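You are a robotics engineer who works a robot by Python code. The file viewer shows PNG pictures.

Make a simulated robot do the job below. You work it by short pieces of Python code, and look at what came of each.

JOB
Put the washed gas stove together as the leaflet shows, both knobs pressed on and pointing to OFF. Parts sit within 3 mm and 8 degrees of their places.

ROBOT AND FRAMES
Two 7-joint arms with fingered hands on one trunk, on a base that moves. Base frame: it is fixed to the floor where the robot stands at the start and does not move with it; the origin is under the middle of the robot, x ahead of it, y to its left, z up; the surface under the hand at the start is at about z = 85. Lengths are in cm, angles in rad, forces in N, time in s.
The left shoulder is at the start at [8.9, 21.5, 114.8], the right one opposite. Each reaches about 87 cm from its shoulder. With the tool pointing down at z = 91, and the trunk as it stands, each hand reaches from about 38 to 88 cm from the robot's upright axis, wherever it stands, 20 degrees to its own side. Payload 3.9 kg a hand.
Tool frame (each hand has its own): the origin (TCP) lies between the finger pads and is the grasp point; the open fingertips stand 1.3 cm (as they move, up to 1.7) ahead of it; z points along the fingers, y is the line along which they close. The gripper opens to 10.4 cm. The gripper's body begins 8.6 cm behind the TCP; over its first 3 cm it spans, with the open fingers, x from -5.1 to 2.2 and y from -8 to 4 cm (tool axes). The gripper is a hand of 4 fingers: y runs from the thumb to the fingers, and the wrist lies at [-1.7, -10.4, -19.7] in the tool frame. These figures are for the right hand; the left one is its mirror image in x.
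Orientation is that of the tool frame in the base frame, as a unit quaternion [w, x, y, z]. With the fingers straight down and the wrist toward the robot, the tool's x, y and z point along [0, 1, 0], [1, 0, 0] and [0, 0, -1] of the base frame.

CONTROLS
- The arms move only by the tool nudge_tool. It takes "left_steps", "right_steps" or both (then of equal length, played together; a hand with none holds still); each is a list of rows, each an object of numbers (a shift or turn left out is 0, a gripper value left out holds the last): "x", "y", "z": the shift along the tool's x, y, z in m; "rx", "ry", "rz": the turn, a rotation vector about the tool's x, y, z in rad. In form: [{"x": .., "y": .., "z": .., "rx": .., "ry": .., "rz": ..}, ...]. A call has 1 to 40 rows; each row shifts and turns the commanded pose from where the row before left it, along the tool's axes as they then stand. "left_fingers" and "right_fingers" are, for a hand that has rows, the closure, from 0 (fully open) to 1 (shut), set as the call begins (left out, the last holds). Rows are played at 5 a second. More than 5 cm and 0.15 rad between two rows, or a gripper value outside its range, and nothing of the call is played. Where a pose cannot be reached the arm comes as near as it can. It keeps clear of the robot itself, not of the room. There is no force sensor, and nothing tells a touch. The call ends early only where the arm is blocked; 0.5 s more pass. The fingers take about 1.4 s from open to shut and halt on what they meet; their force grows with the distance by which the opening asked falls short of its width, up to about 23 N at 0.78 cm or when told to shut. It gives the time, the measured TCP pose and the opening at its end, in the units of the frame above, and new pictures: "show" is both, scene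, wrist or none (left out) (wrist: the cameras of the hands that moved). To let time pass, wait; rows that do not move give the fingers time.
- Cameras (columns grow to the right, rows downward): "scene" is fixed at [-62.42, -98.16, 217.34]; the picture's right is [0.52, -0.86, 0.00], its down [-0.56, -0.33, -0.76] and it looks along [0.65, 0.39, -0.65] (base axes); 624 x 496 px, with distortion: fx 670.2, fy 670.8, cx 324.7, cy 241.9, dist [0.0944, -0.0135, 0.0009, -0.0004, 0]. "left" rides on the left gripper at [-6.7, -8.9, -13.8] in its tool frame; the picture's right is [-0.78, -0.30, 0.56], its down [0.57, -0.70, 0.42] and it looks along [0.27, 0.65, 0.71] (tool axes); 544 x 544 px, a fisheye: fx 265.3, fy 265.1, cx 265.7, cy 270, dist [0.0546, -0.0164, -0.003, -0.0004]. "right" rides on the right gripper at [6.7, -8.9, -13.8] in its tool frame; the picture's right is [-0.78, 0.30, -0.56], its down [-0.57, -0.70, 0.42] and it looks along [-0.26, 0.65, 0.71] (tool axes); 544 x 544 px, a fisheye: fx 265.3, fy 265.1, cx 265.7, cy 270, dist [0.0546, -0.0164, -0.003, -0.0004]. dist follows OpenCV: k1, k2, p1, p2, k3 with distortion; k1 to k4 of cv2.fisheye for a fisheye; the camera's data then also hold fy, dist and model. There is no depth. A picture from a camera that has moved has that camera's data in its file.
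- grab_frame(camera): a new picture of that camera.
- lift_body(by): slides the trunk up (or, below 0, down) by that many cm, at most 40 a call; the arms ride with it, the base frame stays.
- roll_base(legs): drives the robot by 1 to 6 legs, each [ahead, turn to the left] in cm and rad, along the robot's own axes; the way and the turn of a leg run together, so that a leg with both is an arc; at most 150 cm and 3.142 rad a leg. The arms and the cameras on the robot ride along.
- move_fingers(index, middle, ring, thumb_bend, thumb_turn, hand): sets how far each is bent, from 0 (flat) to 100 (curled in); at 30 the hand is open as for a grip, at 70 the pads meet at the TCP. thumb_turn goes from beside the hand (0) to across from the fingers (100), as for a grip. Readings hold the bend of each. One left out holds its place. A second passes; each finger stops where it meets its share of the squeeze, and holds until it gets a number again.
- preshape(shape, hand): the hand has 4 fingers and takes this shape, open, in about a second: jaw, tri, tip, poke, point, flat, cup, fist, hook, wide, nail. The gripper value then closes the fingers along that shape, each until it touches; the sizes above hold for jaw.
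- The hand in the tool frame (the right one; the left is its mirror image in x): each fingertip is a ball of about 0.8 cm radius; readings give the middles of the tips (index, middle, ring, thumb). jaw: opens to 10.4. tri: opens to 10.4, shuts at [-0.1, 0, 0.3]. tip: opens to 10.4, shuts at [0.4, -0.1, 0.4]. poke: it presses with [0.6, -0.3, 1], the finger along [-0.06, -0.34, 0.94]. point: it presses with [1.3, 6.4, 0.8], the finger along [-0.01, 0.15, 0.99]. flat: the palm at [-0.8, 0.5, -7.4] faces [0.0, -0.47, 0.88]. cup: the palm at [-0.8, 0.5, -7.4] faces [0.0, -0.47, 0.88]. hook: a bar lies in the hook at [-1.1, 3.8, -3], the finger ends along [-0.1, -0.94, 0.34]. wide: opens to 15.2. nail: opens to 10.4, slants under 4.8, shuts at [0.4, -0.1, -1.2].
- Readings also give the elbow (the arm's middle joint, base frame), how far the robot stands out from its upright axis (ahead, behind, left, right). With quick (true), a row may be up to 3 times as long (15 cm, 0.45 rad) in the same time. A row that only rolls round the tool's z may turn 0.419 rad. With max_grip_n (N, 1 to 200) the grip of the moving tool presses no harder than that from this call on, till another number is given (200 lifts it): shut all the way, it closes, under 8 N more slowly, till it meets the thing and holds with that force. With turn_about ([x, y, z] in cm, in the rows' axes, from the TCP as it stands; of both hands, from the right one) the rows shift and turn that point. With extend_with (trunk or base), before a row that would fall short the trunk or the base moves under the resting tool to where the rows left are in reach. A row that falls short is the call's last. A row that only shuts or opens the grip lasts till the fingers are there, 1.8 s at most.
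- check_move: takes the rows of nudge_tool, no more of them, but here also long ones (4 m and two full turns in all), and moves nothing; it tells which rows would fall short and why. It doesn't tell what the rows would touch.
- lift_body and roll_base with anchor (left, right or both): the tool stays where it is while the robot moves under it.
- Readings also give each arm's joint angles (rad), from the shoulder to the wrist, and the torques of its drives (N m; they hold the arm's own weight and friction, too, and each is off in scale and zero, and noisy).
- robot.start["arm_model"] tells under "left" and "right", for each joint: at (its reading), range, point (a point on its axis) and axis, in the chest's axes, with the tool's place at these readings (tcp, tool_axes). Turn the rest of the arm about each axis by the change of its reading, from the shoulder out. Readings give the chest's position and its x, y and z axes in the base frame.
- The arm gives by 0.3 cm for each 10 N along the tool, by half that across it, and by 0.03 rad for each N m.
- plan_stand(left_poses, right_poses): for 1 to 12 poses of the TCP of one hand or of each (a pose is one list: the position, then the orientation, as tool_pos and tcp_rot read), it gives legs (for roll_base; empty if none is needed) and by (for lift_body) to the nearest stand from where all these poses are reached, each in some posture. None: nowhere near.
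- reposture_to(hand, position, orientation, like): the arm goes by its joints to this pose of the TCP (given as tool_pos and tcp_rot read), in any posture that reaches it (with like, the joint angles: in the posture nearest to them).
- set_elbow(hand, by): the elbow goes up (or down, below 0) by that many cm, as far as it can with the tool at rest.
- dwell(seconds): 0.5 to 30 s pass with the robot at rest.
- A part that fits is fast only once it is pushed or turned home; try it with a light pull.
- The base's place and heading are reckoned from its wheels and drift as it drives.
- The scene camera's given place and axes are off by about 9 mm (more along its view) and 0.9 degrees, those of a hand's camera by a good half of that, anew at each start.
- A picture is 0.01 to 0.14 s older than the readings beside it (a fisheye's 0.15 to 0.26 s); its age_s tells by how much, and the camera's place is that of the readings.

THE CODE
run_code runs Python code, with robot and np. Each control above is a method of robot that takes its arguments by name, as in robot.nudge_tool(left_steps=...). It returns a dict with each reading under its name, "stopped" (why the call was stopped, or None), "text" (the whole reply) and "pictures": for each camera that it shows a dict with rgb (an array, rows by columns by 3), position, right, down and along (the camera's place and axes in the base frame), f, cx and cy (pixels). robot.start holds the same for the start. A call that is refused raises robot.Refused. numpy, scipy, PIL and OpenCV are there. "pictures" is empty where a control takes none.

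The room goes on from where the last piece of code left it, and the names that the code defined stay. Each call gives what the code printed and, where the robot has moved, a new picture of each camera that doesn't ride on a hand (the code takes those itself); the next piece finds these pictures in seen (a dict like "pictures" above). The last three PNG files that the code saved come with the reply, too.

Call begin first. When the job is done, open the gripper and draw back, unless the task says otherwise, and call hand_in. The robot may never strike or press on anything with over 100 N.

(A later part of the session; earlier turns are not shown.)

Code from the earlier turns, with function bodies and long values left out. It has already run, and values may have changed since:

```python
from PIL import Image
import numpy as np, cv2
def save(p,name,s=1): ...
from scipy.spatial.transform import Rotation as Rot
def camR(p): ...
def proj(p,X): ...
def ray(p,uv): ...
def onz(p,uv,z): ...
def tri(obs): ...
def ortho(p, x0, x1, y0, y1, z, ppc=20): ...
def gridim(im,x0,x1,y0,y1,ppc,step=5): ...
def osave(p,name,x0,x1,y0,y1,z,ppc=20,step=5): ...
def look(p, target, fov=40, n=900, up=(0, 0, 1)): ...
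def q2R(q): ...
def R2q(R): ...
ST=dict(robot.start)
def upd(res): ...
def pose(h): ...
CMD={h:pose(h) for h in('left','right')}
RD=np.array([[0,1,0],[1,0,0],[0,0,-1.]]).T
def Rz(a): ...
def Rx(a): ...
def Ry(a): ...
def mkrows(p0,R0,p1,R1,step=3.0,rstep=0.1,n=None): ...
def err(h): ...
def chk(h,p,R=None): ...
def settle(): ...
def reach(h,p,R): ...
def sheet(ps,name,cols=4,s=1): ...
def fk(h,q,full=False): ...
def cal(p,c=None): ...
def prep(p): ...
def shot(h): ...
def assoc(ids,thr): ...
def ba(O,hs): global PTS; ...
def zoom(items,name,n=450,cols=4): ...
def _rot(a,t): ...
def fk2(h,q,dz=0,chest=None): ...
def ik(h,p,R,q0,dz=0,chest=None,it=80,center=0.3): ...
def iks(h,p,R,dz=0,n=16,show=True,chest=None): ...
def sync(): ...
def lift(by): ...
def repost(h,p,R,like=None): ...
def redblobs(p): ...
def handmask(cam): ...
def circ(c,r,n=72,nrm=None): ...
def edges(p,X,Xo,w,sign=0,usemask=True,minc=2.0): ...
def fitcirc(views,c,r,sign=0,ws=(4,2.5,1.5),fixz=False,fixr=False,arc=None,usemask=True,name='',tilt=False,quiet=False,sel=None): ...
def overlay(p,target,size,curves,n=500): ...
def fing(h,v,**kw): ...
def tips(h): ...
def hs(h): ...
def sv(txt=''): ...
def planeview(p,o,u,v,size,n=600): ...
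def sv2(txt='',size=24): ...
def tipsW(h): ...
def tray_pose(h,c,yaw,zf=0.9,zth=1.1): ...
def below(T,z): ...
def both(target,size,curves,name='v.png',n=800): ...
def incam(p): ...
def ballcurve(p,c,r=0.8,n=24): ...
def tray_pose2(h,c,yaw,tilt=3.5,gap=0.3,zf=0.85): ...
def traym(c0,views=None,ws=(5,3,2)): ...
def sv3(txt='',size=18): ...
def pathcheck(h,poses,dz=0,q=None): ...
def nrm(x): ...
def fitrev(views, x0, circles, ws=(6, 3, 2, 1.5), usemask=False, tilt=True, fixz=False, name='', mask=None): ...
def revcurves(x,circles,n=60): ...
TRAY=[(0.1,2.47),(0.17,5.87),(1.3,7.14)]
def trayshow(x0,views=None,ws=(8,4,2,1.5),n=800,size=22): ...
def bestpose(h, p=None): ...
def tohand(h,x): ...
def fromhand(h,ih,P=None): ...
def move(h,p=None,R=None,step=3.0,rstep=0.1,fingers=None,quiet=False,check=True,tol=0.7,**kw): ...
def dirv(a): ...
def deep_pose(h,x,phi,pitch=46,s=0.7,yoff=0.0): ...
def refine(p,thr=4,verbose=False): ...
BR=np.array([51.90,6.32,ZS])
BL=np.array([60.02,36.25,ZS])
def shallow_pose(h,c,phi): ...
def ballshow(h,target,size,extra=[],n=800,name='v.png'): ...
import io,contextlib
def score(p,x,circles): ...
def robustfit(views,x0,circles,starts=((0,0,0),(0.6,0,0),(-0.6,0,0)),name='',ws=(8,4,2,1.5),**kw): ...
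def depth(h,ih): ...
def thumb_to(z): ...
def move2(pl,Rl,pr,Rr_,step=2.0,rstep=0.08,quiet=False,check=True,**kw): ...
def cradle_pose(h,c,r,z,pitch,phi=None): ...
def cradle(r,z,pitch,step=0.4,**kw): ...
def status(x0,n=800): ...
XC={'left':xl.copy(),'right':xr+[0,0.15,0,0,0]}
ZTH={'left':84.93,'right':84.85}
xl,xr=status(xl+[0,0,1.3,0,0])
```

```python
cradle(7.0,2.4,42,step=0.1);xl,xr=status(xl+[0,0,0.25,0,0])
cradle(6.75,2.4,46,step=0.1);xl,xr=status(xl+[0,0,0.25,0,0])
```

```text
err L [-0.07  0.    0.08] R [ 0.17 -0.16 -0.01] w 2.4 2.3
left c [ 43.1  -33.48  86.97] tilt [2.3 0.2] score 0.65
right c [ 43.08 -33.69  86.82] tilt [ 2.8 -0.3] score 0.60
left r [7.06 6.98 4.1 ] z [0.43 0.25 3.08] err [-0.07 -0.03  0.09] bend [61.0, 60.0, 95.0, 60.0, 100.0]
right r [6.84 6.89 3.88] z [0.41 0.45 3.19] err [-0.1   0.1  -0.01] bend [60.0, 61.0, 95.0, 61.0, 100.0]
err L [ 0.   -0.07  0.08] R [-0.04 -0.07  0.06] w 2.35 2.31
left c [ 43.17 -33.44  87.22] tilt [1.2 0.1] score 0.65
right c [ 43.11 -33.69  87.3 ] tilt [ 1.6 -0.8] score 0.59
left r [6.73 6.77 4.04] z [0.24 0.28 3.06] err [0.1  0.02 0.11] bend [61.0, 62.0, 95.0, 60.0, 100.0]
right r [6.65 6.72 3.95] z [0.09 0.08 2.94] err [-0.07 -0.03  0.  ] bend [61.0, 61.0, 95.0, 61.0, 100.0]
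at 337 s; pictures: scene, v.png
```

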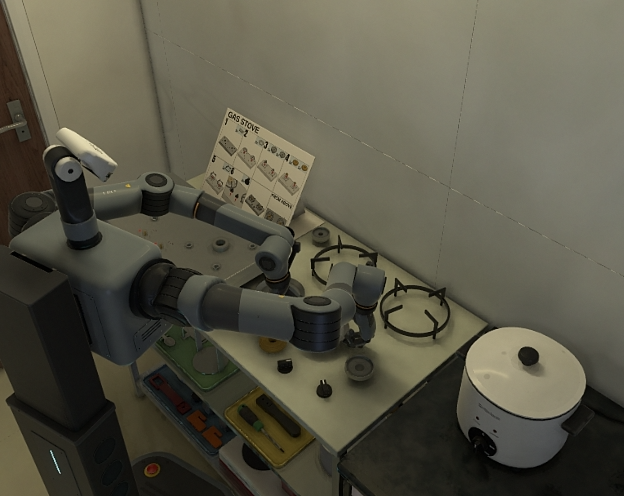

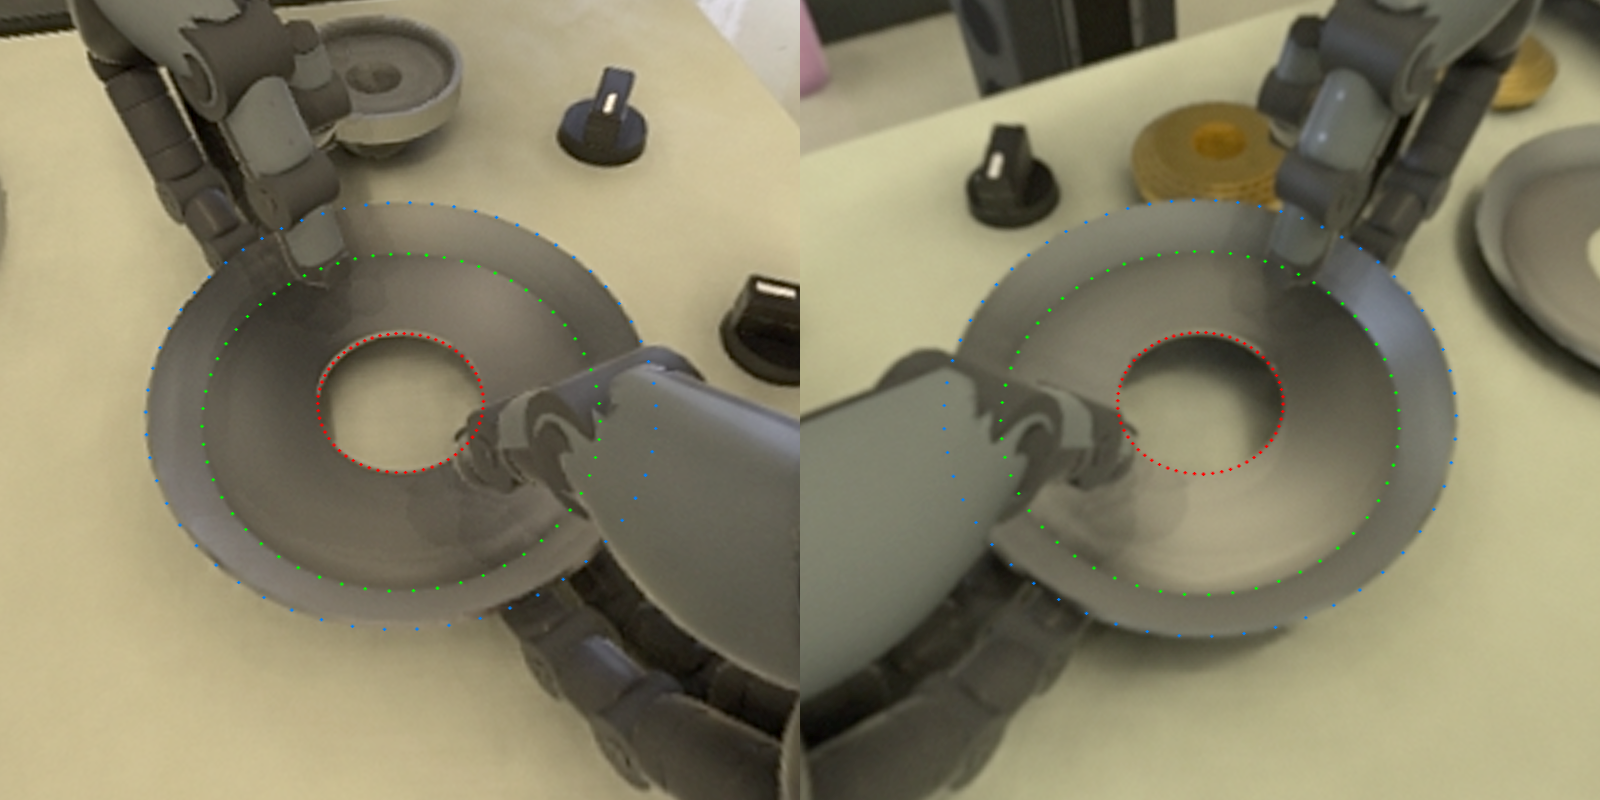

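```python
def pinch_in_place(h,vals=(0.83,0.88,0.93)):
    p,R=CMD[h];f0=tips(h)[:2,1].mean();v0=0.78
    for v in vals:
        move(h,p+R[:,1]*(v-v0)*5.2,step=1,fingers=v,quiet=True,max_grip_n=200)
    fing(h,1);settle();hs(h)
pinch_in_place('left');xl,xr=status(xl)
IH=tohand('left',xl);print(IH,depth('left',IH))
```

```text
left tri w 0.51 bend [70.0, 70.0, 100.0, 70.0, 100.0] [[-0.84, 0.87, 0.31], [1.13, 0.81, 0.1], [3.03, -0.53, -6.37], [-0.05, -0.4, 0.12]]
left c [ 43.13 -33.52  87.54] tilt [5.4 2.5] score 0.69
right c [ 43.18 -33.7   87.57] tilt [6.1 1.6] score 0.54
left r [6.73 6.76 5.85] z [0.39 0.39 1.33] err [0.11 0.03 0.07] bend [70.0, 70.0, 100.0, 70.0, 100.0]
right r [6.63 6.71 4.03] z [-0.3  -0.48  2.54] err [-0.08 -0.04  0.01] bend [62.0, 61.0, 95.0, 61.0, 100.0]
(array([ 0.264, -3.715,  5.083]), array([-0.1  , -0.696, -0.711])) 1.01
at 341 s; pictures: scene, v.png
```

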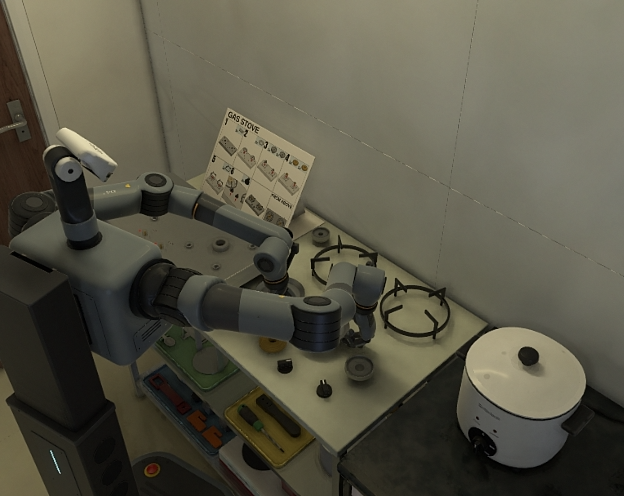

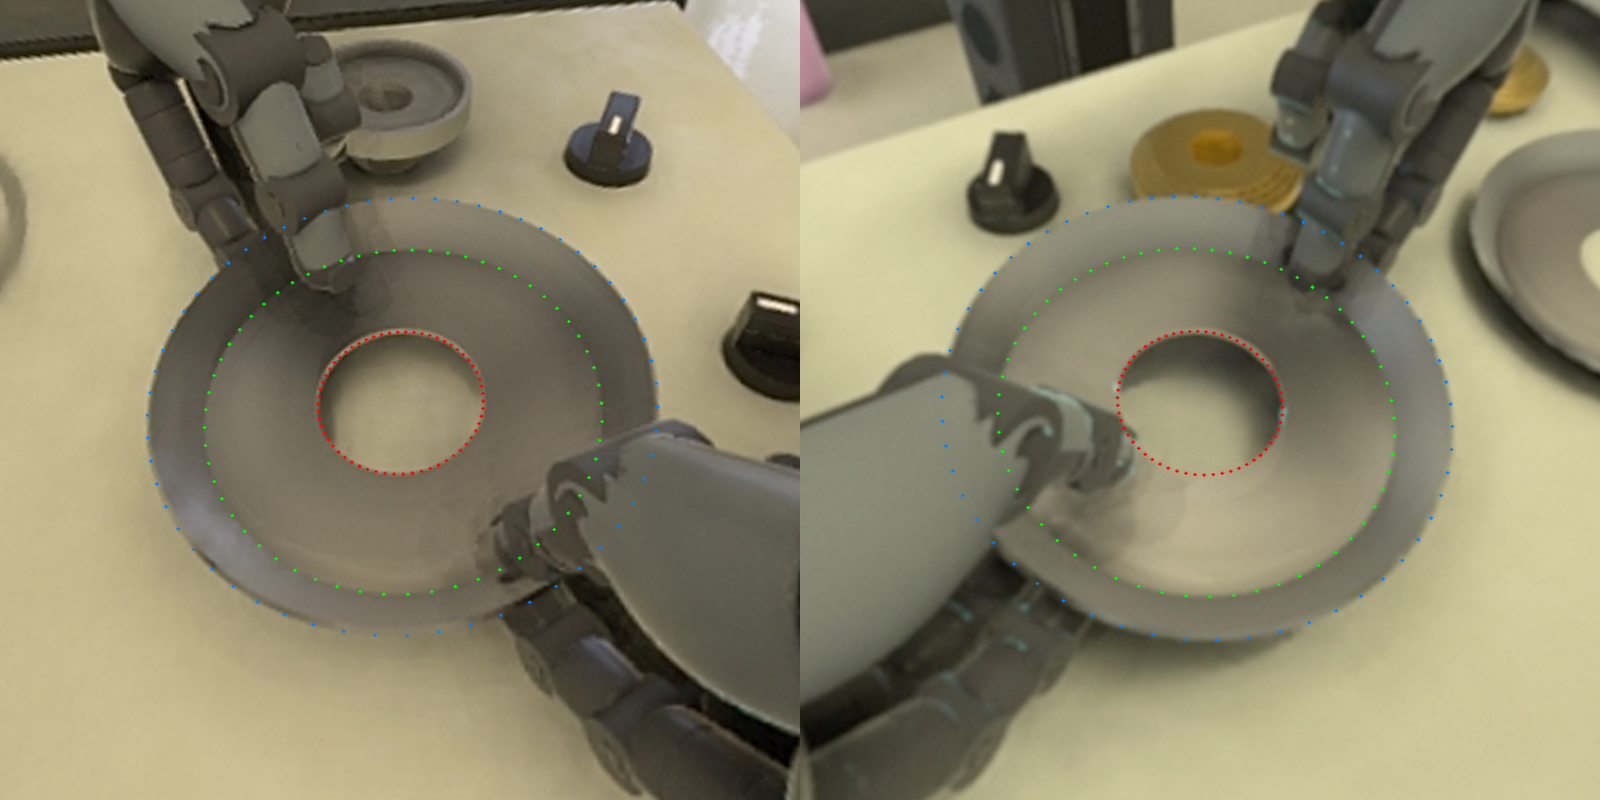

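```python
p,R=CMD['right'];move('right',p-R[:,2]*5+R[:,1]*0.3,step=0.7);move('right',CMD['right'][0]+[2,-4,8])
def inhand(h,ih,circles=TRAY,p=None,**kw):
    p=incam(shot(h) if p is None else p)
    # work in the tool frame with z flipped so that the normal is 'up'
    M=Rot.align_vectors([[0,0,1]],[ih[1]])[0].as_matrix()
    q=dict(p);q['position']=M@p['position'];q['right'],q['down'],q['along']=(M@camR(p)).T
    with contextlib.redirect_stdout(io.StringIO()):
        x=robustfit([q],np.r_[M@ih[0],0,0],circles,ws=(4,2,1.5),**kw)
    return (M.T@x[:3],M.T@nrm(x)),score(q,x,circles)/72/len(circles)
for k in range(4):
    IH,s=inhand('left',IH);print(ST['t'],IH,round(s,2),depth('left',IH),ST['left_gripper_width']);upd(robot.dwell(seconds=5))
```

```text
right at [ 44.62 -42.92  92.19] err [-0.07  0.01  0.03] [0.1 0.1 0.3] w 2.21
right at [ 46.59 -47.04 100.11] err [-0.1  -0.11 -0.05] [0.1 0.1 0.3] w 2.21
344.3 (array([ 0.448, -3.778,  5.182]), array([-0.097, -0.7  , -0.707])) 0.65 0.91 0.51
349.3 (array([ 0.399, -3.791,  5.176]), array([-0.079, -0.697, -0.712])) 0.72 0.9 0.5
354.3 (array([ 0.405, -3.784,  5.218]), array([-0.06 , -0.706, -0.705])) 0.73 0.91 0.47
359.3 (array([ 0.342, -3.798,  5.214]), array([-0.058, -0.704, -0.708])) 0.75 0.92 0.46
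at 364 s; pictures: scene
```

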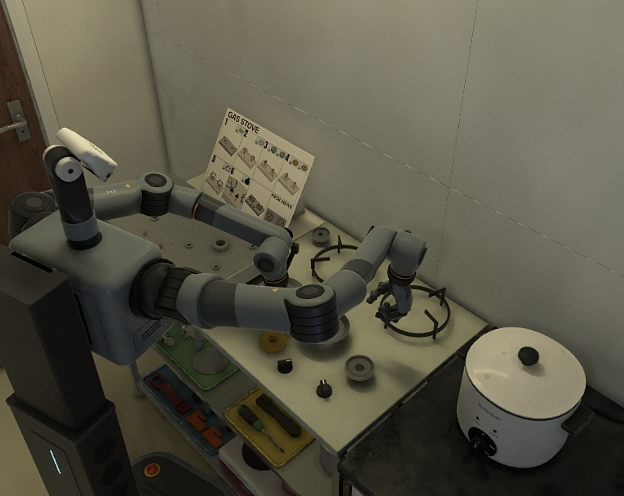

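```python
def hold_pose(ih,c,phi,tilt=0.0):
    # hand pose that puts the held body's origin at c, axis up (tilted so the side away from the hand is lower by tilt deg), hand on side phi
    c0,n=ih;u=np.array([0,1,0.])-n*n[1];u/=np.linalg.norm(u)
    if abs(n[1])>0.5: u=-c0-n*(-c0@n);u/=np.linalg.norm(u)
    A=np.c_[u,np.cross(n,u),n]
    t=np.radians(tilt);U=dirv(phi)*np.cos(t)+np.array([0,0,np.sin(t)]);N=-dirv(phi)*np.sin(t)+np.array([0,0,np.cos(t)])
    R=np.c_[U,np.cross(N,U),N]@A.T
    return np.array(c,float)-R@c0,R
x=fromhand('left',IH)
move('left',*hold_pose(IH,[x[0],x[1]+1,98.5],100),step=1.5)
move('left',*hold_pose(IH,[50,0,98.5],90),step=2);IH,s=inhand('left',IH);print(IH,s,depth('left',IH))
move('left',*hold_pose(IH,BL+[0,0,5],80),step=2);settle();IH,s=inhand('left',IH);print(IH,s,depth('left',IH),ST['left_joint angles'])
a=shot('left');save(a,'l.png',2)
```

```text
left at [ 41.93 -26.37  99.51] err [-0.04  0.04 -0.03] [-0.  0. -0.] w 0.46
left at [49.91  6.33 99.71] err [-0.09 -0.05  0.17] [ 0.3 -0.1 -0. ] w 0.46
(array([ 0.323, -3.799,  5.278]), array([-0.064, -0.703, -0.709])) 0.6759259259259259 0.85
left at [61.02 42.67 98.48] err [-0.11  0.1   0.04] [ 0.2 -0.   0.4] w 0.44
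(array([ 0.249, -3.808,  5.255]), array([-0.078, -0.709, -0.701])) 0.638888888888889 0.9 [1.126, 1.33, -1.292, 0.927, -1.241, 1.377, -1.911]
at 375 s; pictures: scene, l.png
```

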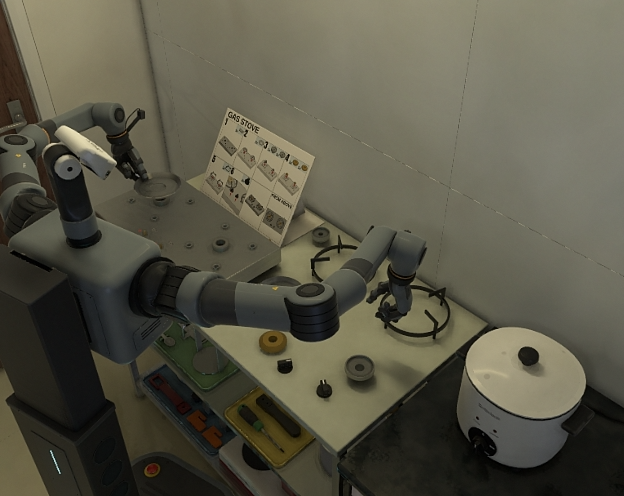

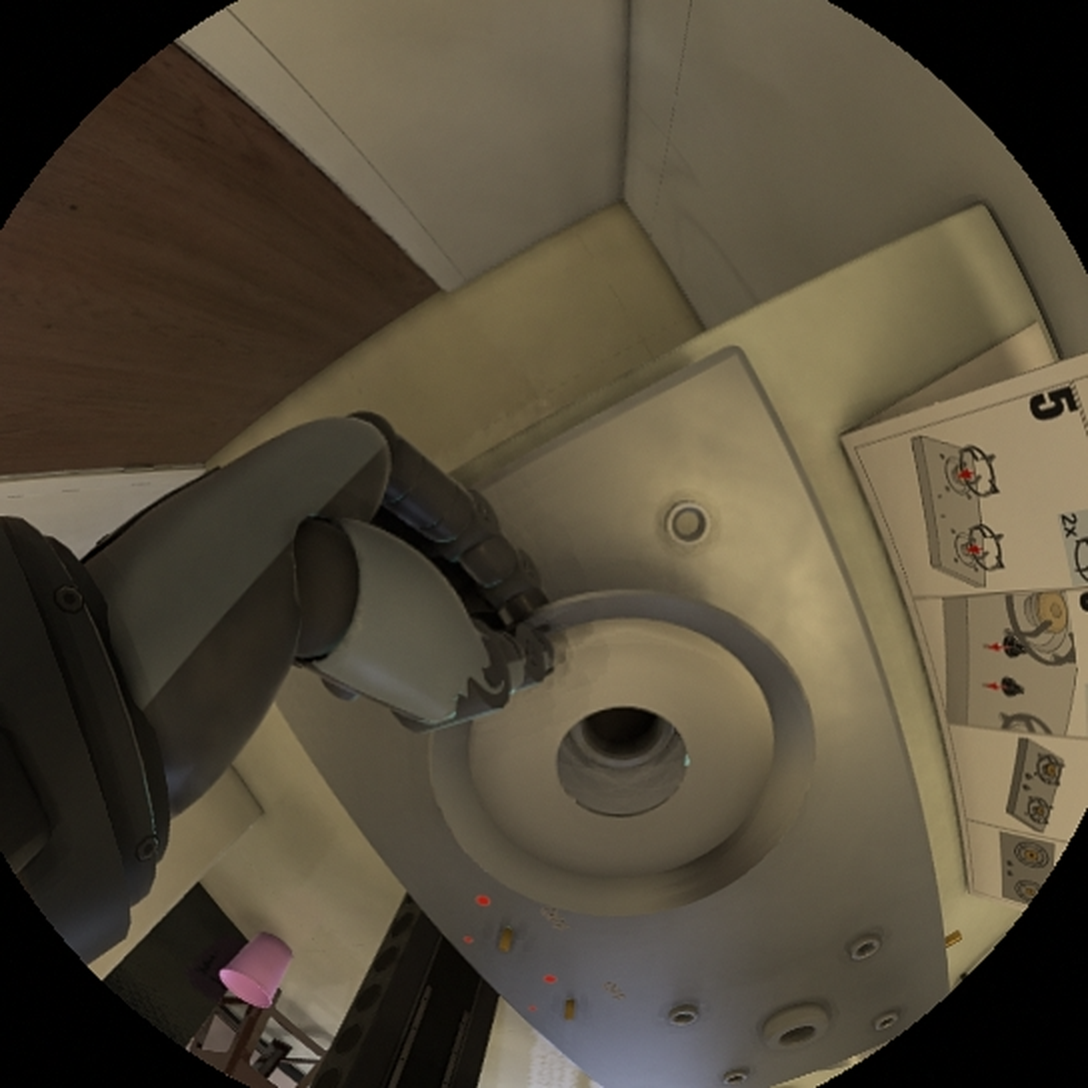

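```python
BORE={'L':[(1.6,1.8,1)],'R':[(1.6,1.41,1)]};BUR={'L':BL,'R':BR}
def tray_align(h,side,ih,n=900):
    settle();a=refine(shot(h),verbose=True)
    xt=robustfit([a],fromhand(h,ih),TRAY,name='tray',ws=(4,2,1.5))
    xb=fitrev([a],np.r_[BUR[side],0,0],BORE[side],ws=(3,2,1.2),tilt=False,fixz=True,name='bore')
    print('tray - burner',(xt[:3]-BUR[side]).round(2),' bore - burner',(xb[:3]-BUR[side]).round(2))
    Image.fromarray(overlay(a,xt[:3],18,revcurves(xt,TRAY)+[circ(BUR[side]+[0,0,1.6],BORE[side][0][1],40),circ(BUR[side]+[0,0,1.6],2.27,40)],n)).save('v.png')
    return xt,xb
move('left',*hold_pose(IH,BL+[0,0,2.3],80,2),step=0.8)
xt,xb=tray_align('left','L',IH)
```

```text
left at [61.   42.58 96.1 ] err [-0.13  0.05  0.22] [-0.3  0.2  0.2] w 0.43
refine 7 [0.029 0.097 0.058] [ 0.002 -0.12  -0.05 ]
tray c [60.04 36.47 94.82] tilt [-0.4 -1.4] score 0.68
bore c [60.01 36.23 92.35] tilt [0. 0.] n 67 med 0.20
tray - burner [0.02 0.22 2.47]  bore - burner [-0.01 -0.02  0.  ]
at 377 s; pictures: scene, v.png
```

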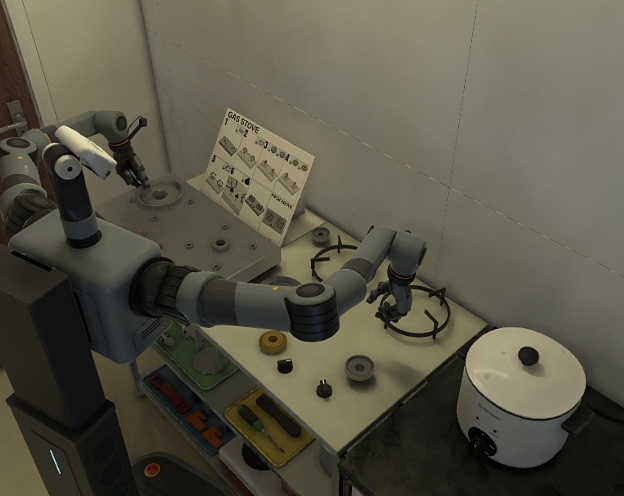

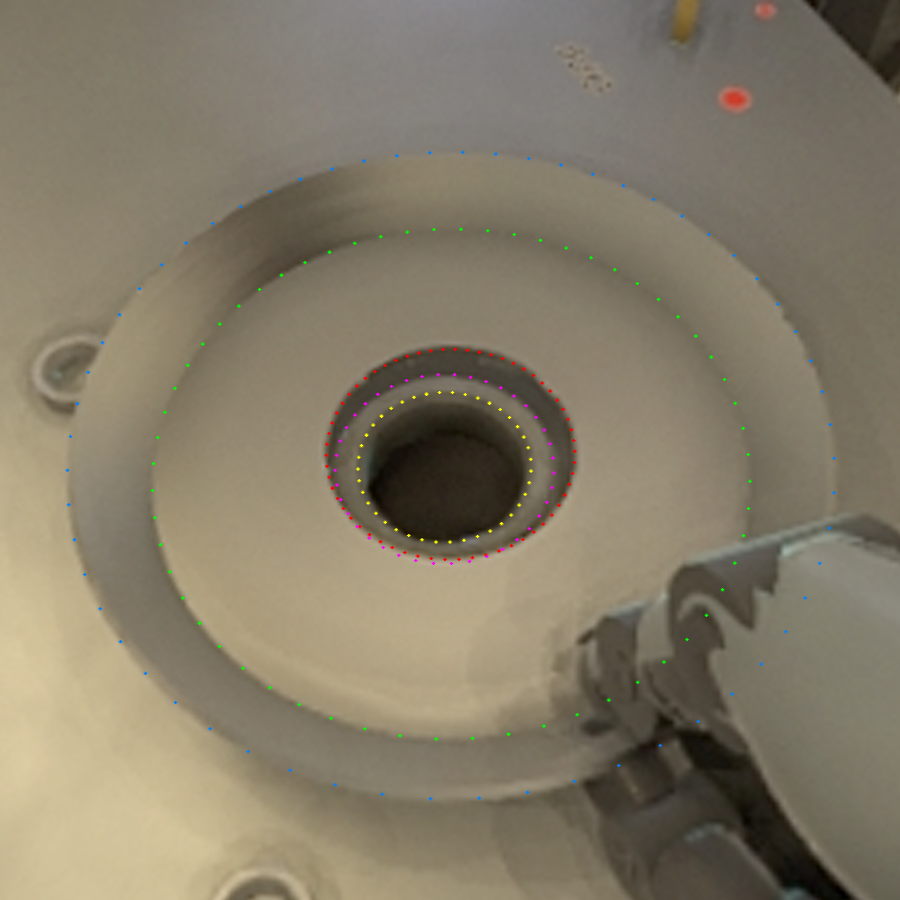

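```python
OFF=np.array([-0.03,-0.23,-0.15])
move('left',*hold_pose(IH,BL+OFF+[0,0,1.9],80,3),step=0.3)
move('left',*hold_pose(IH,BL+OFF+[0,0,0.85],80,3.5),step=0.2)
xt,xb=tray_align('left','L',IH);print(tipsW('left'))
```

```text
left at [61.05 42.39 95.6 ] err [-0.04  0.11  0.16] [ 0.4 -0.   0.4] w 0.43
left at [60.92 42.26 94.6 ] err [-0.17 -0.01  0.15] [-0.1  0.   0.4] w 0.43
refine 7 [-0.036  0.157 -0.006] [ 0.004 -0.065 -0.029]
tray c [60.   36.2  93.22] tilt [-0.8 -2.9] score 0.62
bore c [60.   36.24 92.35] tilt [0. 0.] n 68 med 0.26
tray - burner [-0.02 -0.05  0.87]  bore - burner [-0.02 -0.01  0.  ]
[[61.876 42.565 93.868]
 [59.954 42.848 93.82 ]
 [58.111 46.733 99.494]
 [60.807 41.846 94.881]]
at 379 s; pictures: scene, v.png
```

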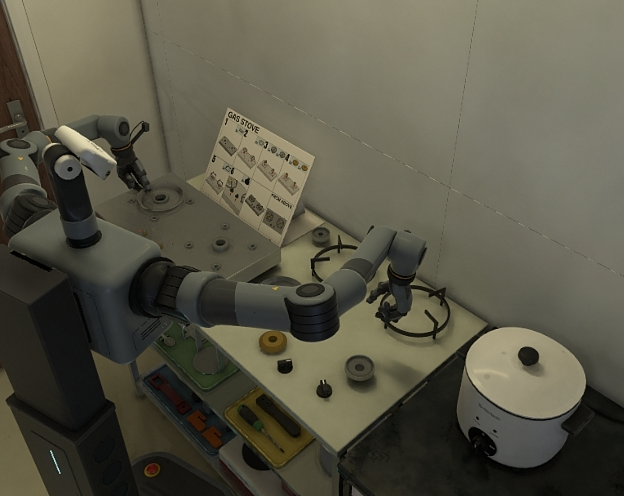

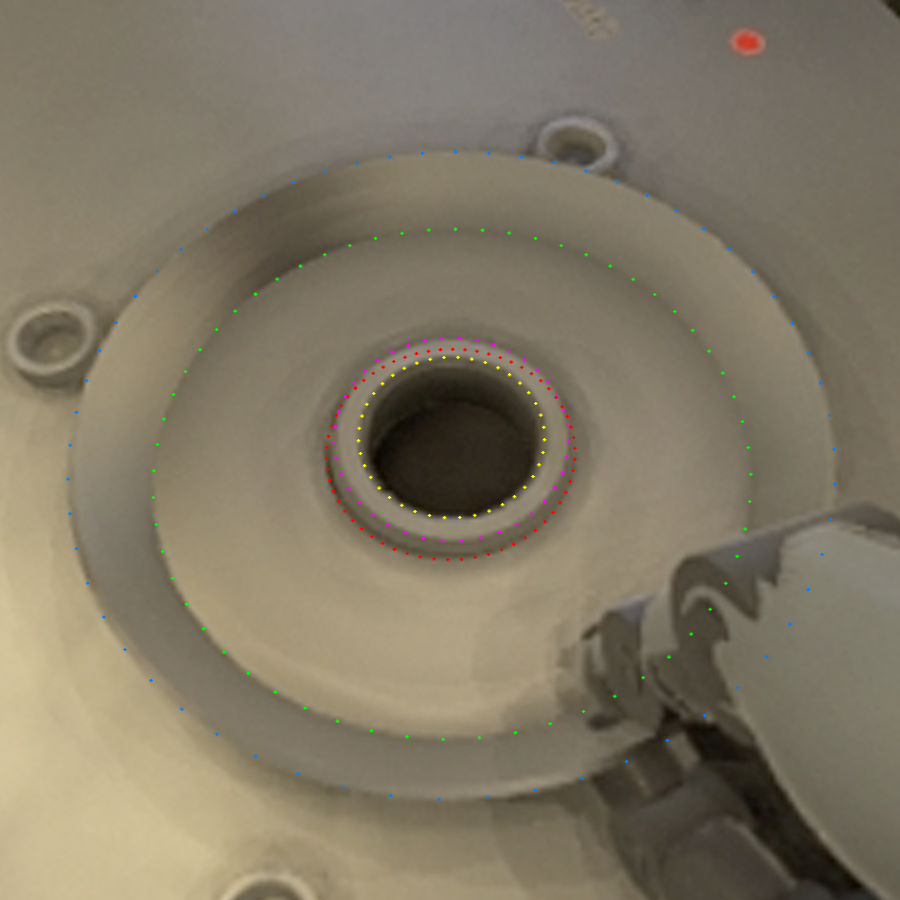

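```python
def tray_release(h,phi):
    move(h,CMD[h][0]+[0,0,-0.35],step=0.15)
    upd(robot.move_fingers(thumb_bend=52,hand=h));settle();hs(h);print(tipsW(h))
    move(h,CMD[h][0]+2.2*dirv(phi)+[0,0,0.05],step=0.2)
    move(h,CMD[h][0]+1.0*dirv(phi)+[0,0,4],step=1)
tray_release('left',80)
settle();a=refine(shot('left'),verbose=True)
xt=robustfit([a],np.r_[BL,0,0],TRAY,name='tray');print(xt[:3]-BL)
Image.fromarray(overlay(a,xt[:3],22,revcurves(xt,TRAY),900)).save('v.png')
```

```text
left at [61.   42.43 94.54] err [-0.09  0.16  0.44] [0.  0.  0.4] w 0.41
left fingers w 2.27 bend [70.0, 71.0, 100.0, 60.0, 100.0] [[-0.84, 0.87, 0.31], [1.07, 0.6, 0.12], [3.03, -0.44, -6.51], [0.32, -2.7, 0.08]]
[[62.028 42.662 93.659]
 [60.11  42.88  93.828]
 [58.286 46.831 99.3  ]
 [60.305 40.383 96.104]]
left at [61.25 44.36 94.37] err [-0.22 -0.07  0.22] [0.  0.1 0. ] w 2.28
left at [61.39 45.23 98.3 ] err [-0.26 -0.19  0.15] [0.  0.  0.1] w 2.66
refine 7 [-0.013 -0.079 -0.007] [ 0.003 -0.004  0.015]
tray c [60.08 36.17 92.42] tilt [-0.3  0.3] score 0.63
[ 0.058 -0.076  0.075]
at 387 s; pictures: scene, v.png
```

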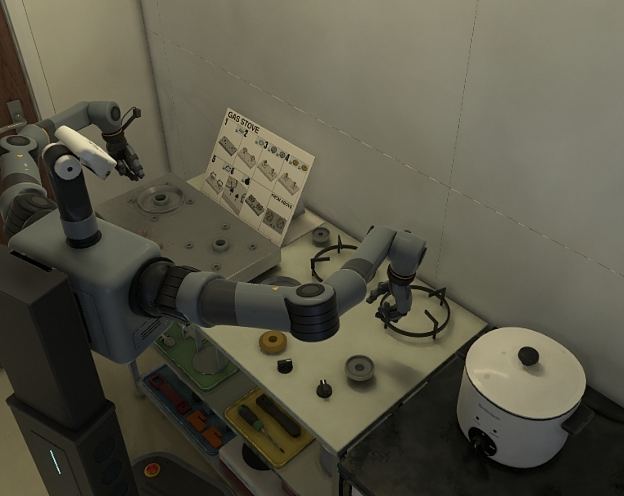

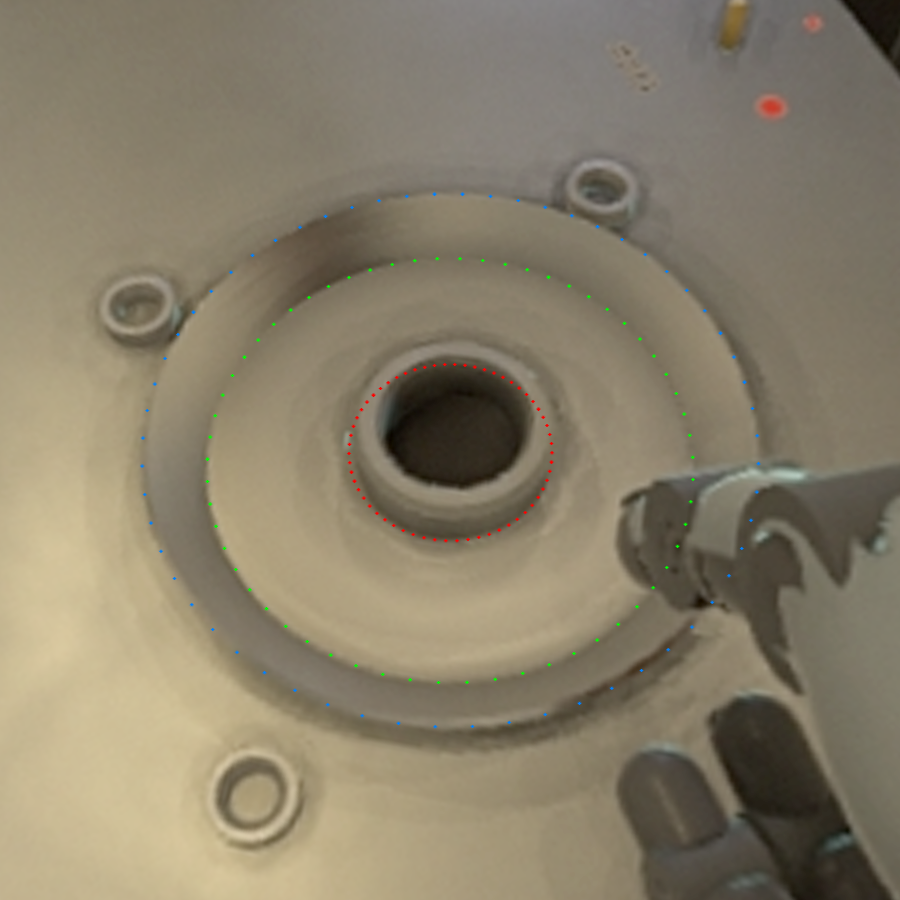

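```python
move('left',CMD['left'][0]+[0,0,6])
upd(robot.move_fingers(thumb_bend=30,hand='left'));upd(robot.preshape(shape='tri',hand='left'));fing('left',0.78)
move('left',[48,12,110],Rz(95)@RD@Rx(35))
C1=np.array([49.7,-15.4,84.9])
R=Rz(-90)@RD@Rx(15);th=tips('right')[3]
def th_at(c,r,z): return np.array(c)+r*dirv(-108)+[0,0,z]-R@th
move('right',th_at(C1,4.6,9),R);settle()
b=shot('right');x=robustfit([b],np.r_[C1,0,0],TRAY,name='right',tilt=False)
C1=np.r_[x[:2],84.9]
move('right',th_at(C1,4.6,3),step=1);move('right',th_at(C1,4.6,2.15),step=0.4);settle();print(tipsW('right'))
vs=ballshow('right',C1+[0,-4,1],22,revcurves(np.r_[C1,0,0],TRAY))
```

```text
left at [ 61.54  45.34 104.2 ] err [-0.11 -0.08  0.05] [0.  0.  0.1] w 2.66
left at [ 48.    11.92 110.12] err [ 0.   -0.08  0.12] [0.  0.1 0.1] w 2.34
right at [ 48.06 -21.66  93.43] err [-0.08  0.12 -0.2 ] [-0.3  0.2  0.3] w 2.21
right c [ 49.71 -15.55  84.96] tilt [0. 0.] score 0.69
right at [ 47.94 -22.05  87.61] err [-0.21 -0.11 -0.02] [-0.1  0.2  0.4] w 2.21
right at [ 48.03 -21.88  86.76] err [-0.12  0.06 -0.02] [-0.1  0.2  0.4] w 2.21
[[ 48.858 -23.62   85.881]
 [ 46.948 -23.606  85.904]
 [ 45.062 -22.629  92.136]
 [ 48.168 -19.88   87.016]]
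at 401 s; pictures: scene, v.png
```

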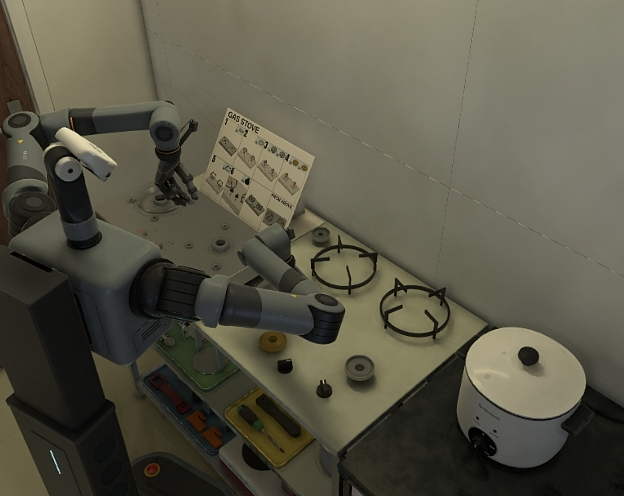

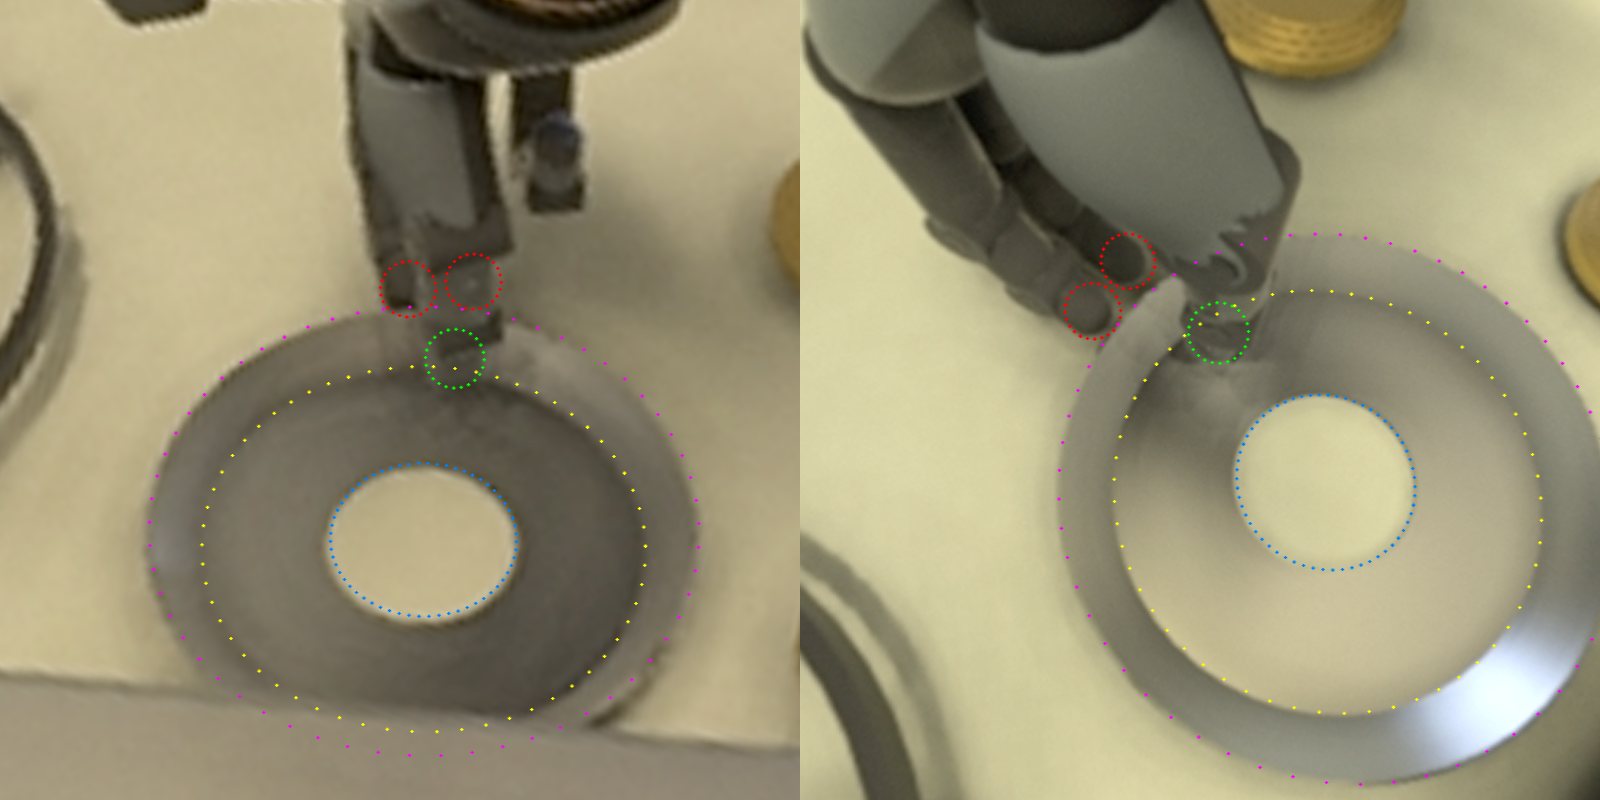

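```python
R=Rz(-90)@RD@Rx(2)
move('right',th_at(C1,4.6,2.0),R,rstep=0.06);move('right',th_at(C1,4.6,1.42),step=0.3);print(tipsW('right'))
Cm=np.array([47.2,-24.5,84.9]);C2=np.array([44.0,-33.6,84.9])
move('right',th_at(Cm,6.0,1.42),step=1.0);settle()
b=shot('right');x=robustfit([b],np.r_[Cm,0,0],TRAY,name='right',tilt=False,ws=(12,6,3,1.5))
Image.fromarray(overlay(b,x[:3],30,revcurves(x,TRAY),900)).save('v.png')
```

```text
right at [ 48.01 -21.99  87.08] err [-0.14 -0.05 -0.01] [0.1 0.2 0. ] w 2.21
right at [ 48.12 -21.99  86.51] err [-0.03 -0.05  0.  ] [0.2 0.2 0. ] w 2.2
[[ 48.928 -23.874  86.045]
 [ 47.018 -23.844  86.064]
 [ 45.142 -21.505  91.924]
 [ 48.259 -19.972  86.326]]
right at [ 45.05 -32.29  86.57] err [-0.16 -0.07  0.06] [0.3 0.3 0.1] w 2.21
right c [ 46.76 -24.9   84.86] tilt [0. 0.] score 0.69
at 406 s; pictures: scene, v.png
```

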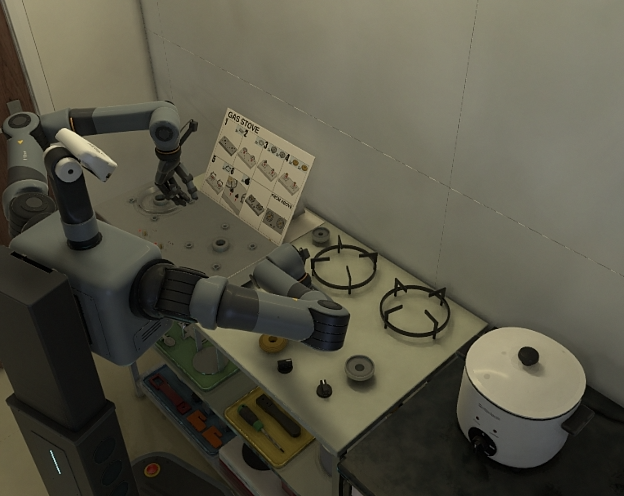

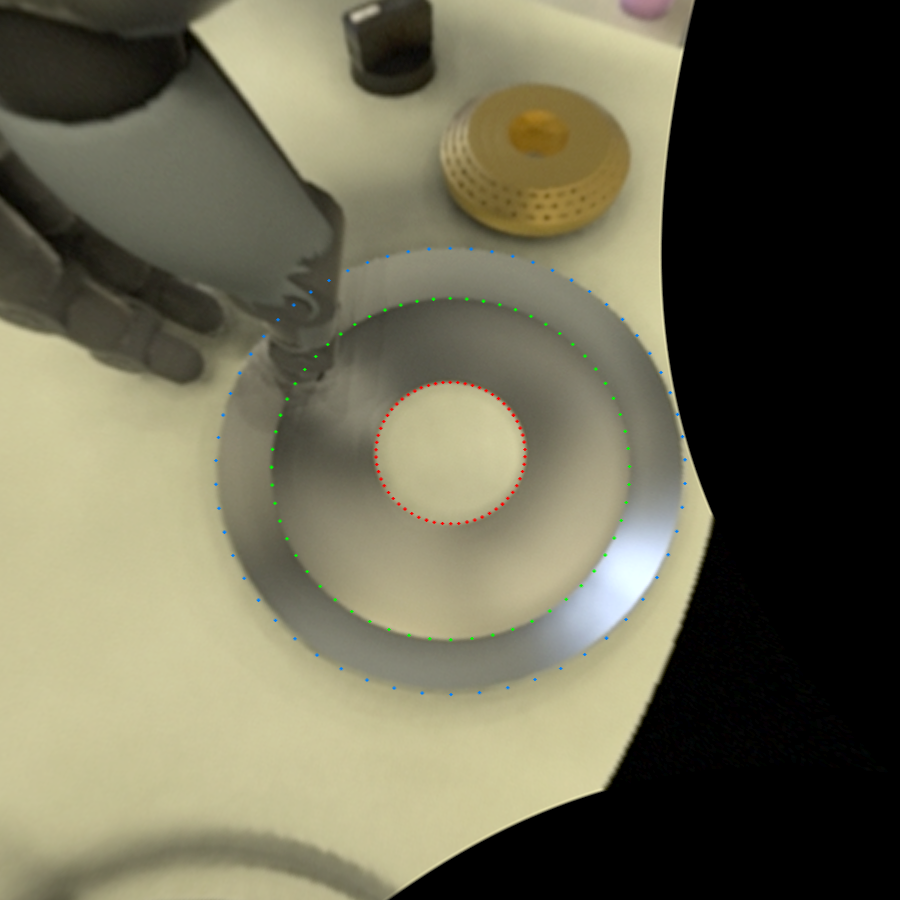

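```python
C2=np.array([44.5,-33.0,84.9])
move('right',th_at(C2,5.7,1.42),step=1.0);move('right',th_at(C2,5.0,1.5),step=0.5);move('right',th_at(C2,5.0,6),step=1.5)
FT={h:tips(h)[:2].mean(0) for h in('left','right')};print(FT)
C=np.array([44.3,-33.1,84.9])
move('right',*cradle_pose('right',C,10,5,35))
move('left',*cradle_pose('left',C+[0,8,0],10,16,35));move('left',*cradle_pose('left',C,10,5,35));settle()
a=shot('left');b=shot('right')
XC={'left':robustfit([a],np.r_[C,0,0],TRAY,name='left',tilt=False,ws=(12,6,3,1.5))};XC['right']=robustfit([b],XC['left'],TRAY,name='right',tilt=False)
print(err('left'),err('right'))
sheet([overlay(p,XC[h][:3],30,revcurves(XC[h],TRAY),800) for p,h in((a,'left'),(b,'right'))],'v.png',2)
```

```text
right at [ 42.47 -40.41  86.61] err [-0.13  0.03  0.1 ] [0.1 0.2 0.1] w 2.25
right at [ 42.8  -39.76  86.64] err [-0.01  0.01  0.05] [0.1 0.2 0.1] w 2.24
right at [ 42.68 -39.74  91.09] err [-0.13  0.03  0.  ] [0.1 0.2 0.1] w 2.24
{'left': array([0.14 , 1.885, 0.4  ]), 'right': array([-0.145,  1.885,  0.385])}
right at [ 45.79 -41.68  91.23] err [-0.16 -0.06 -0.07] [ 0.1 -0.2  0.2] w 2.24
left at [ 42.72 -16.71 102.27] err [-0.21 -0.19 -0.04] [-0.1  0.2  0.2] w 2.34
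left at [ 42.72 -24.62  91.29] err [-0.21 -0.1  -0.02] [0.2 0.2 0.1] w 2.34
left c [ 44.11 -32.81  84.97] tilt [0. 0.] score 0.81
right c [ 44.23 -33.13  84.93] tilt [0. 0.] score 0.65
(array([-0.05 , -0.078,  0.041]), array([0.044, 0.167, 0.057])) (array([-0.099, -0.05 , -0.097]), array([ 0.058, -0.083,  0.197]))
at 417 s; pictures: scene, v.png
```

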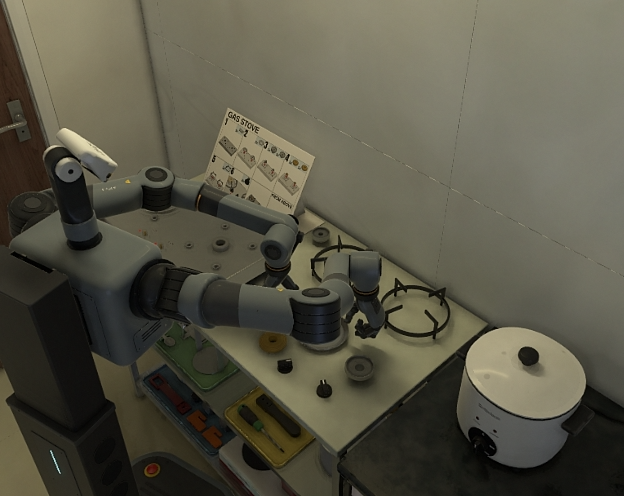

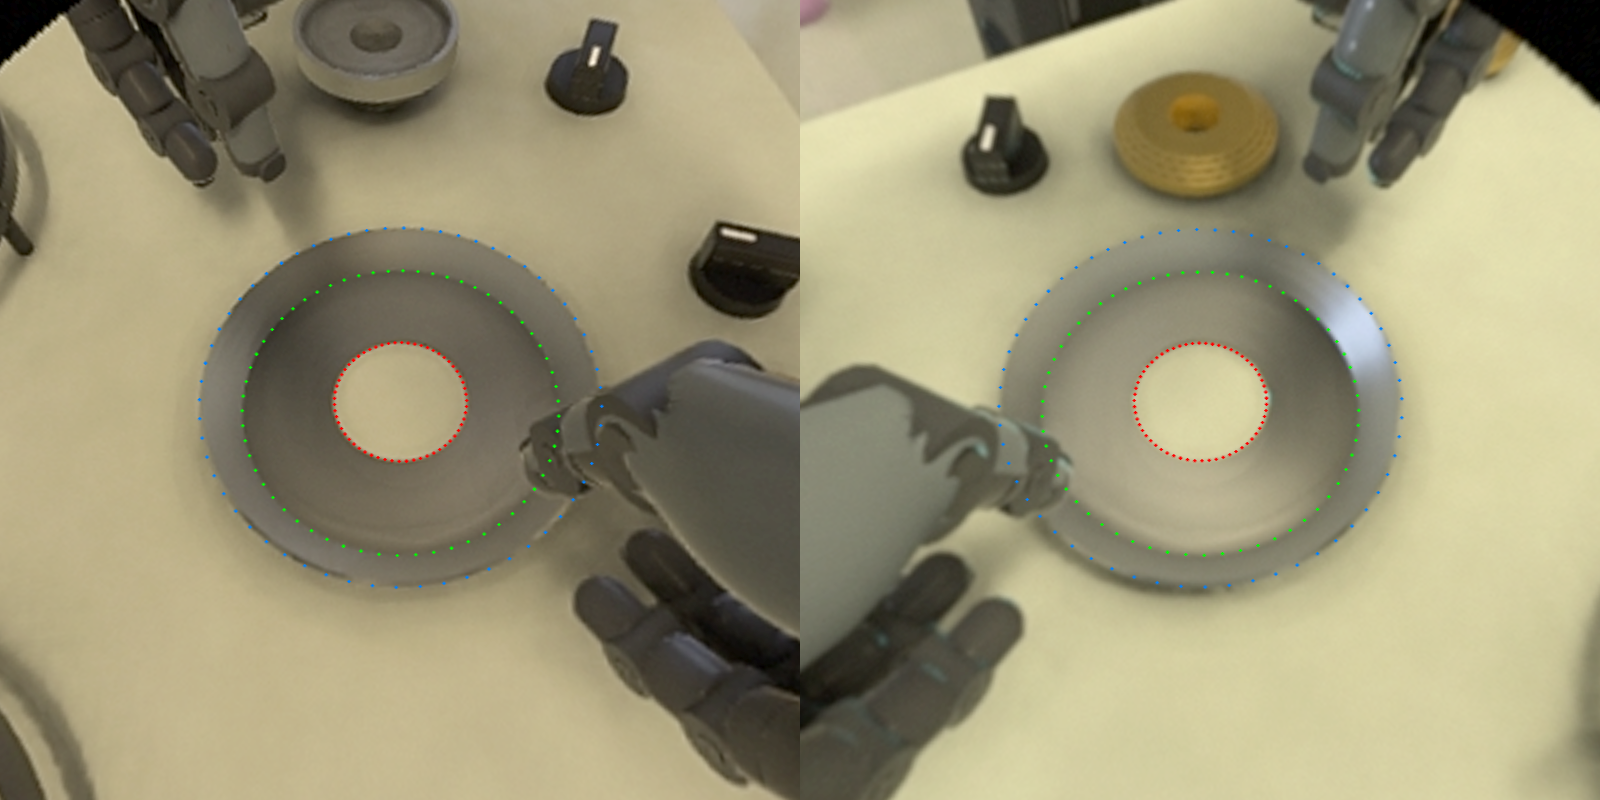

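```python
XC['left'][:2]+=[0.12,0.03];XC['right'][:2]+=[0.08,0.07];ZTH={'left':84.93,'right':84.9}
cradle(8.8,2.5,35,step=1);cradle(8.4,1.2,35);cradle(8.3,0.95,35,step=0.2)
cradle(7.3,0.95,35,step=0.15);xl,xr=status(XC['left'])
cradle(7.25,2.4,38,step=0.25);xl,xr=status(xl+[0,0,1.4,0,0])
```

```text
err L [-0.1  -0.2  -0.07] R [-0.17 -0.07 -0.16] w 2.34 2.24
err L [-0.04 -0.03 -0.12] R [-0.18 -0.12 -0.1 ] w 2.34 2.24
err L [-0.07 -0.1  -0.03] R [-0.   -0.13  0.07] w 2.34 2.24
err L [-0.09 -0.1   0.05] R [-0.12 -0.12  0.06] w 2.42 2.33
left c [ 44.11 -32.8   85.15] tilt [ 0.8 -0.9] score 0.80
right c [ 44.12 -33.    84.89] tilt [ 1.5 -1.2] score 0.53
left r [7.33 7.28 4.05] z [0.58 0.73 3.22] err [-0.1  -0.13  0.04] bend [61.0, 61.0, 95.0, 60.0, 100.0]
right r [7.5  7.49 4.17] z [1.2  1.11 3.39] err [-0.12 -0.07  0.08] bend [61.0, 61.0, 95.0, 61.0, 100.0]
err L [-0.01 -0.09  0.2 ] R [-0.09 -0.11  0.01] w 2.42 2.27
left c [ 44.12 -32.58  86.63] tilt [ 2.4 -1.5] score 0.73
right c [ 44.15 -33.09  86.59] tilt [ 2.9 -1.7] score 0.66
left r [7.09 7.06 4.01] z [0.67 0.72 3.45] err [ 0.01 -0.08  0.19] bend [61.0, 61.0, 95.0, 60.0, 100.0]
right r [7.35 7.38 4.14] z [1.02 0.93 3.28] err [-0.1  -0.11  0.01] bend [61.0, 61.0, 95.0, 61.0, 100.0]
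at 424 s; pictures: scene, v.png
```

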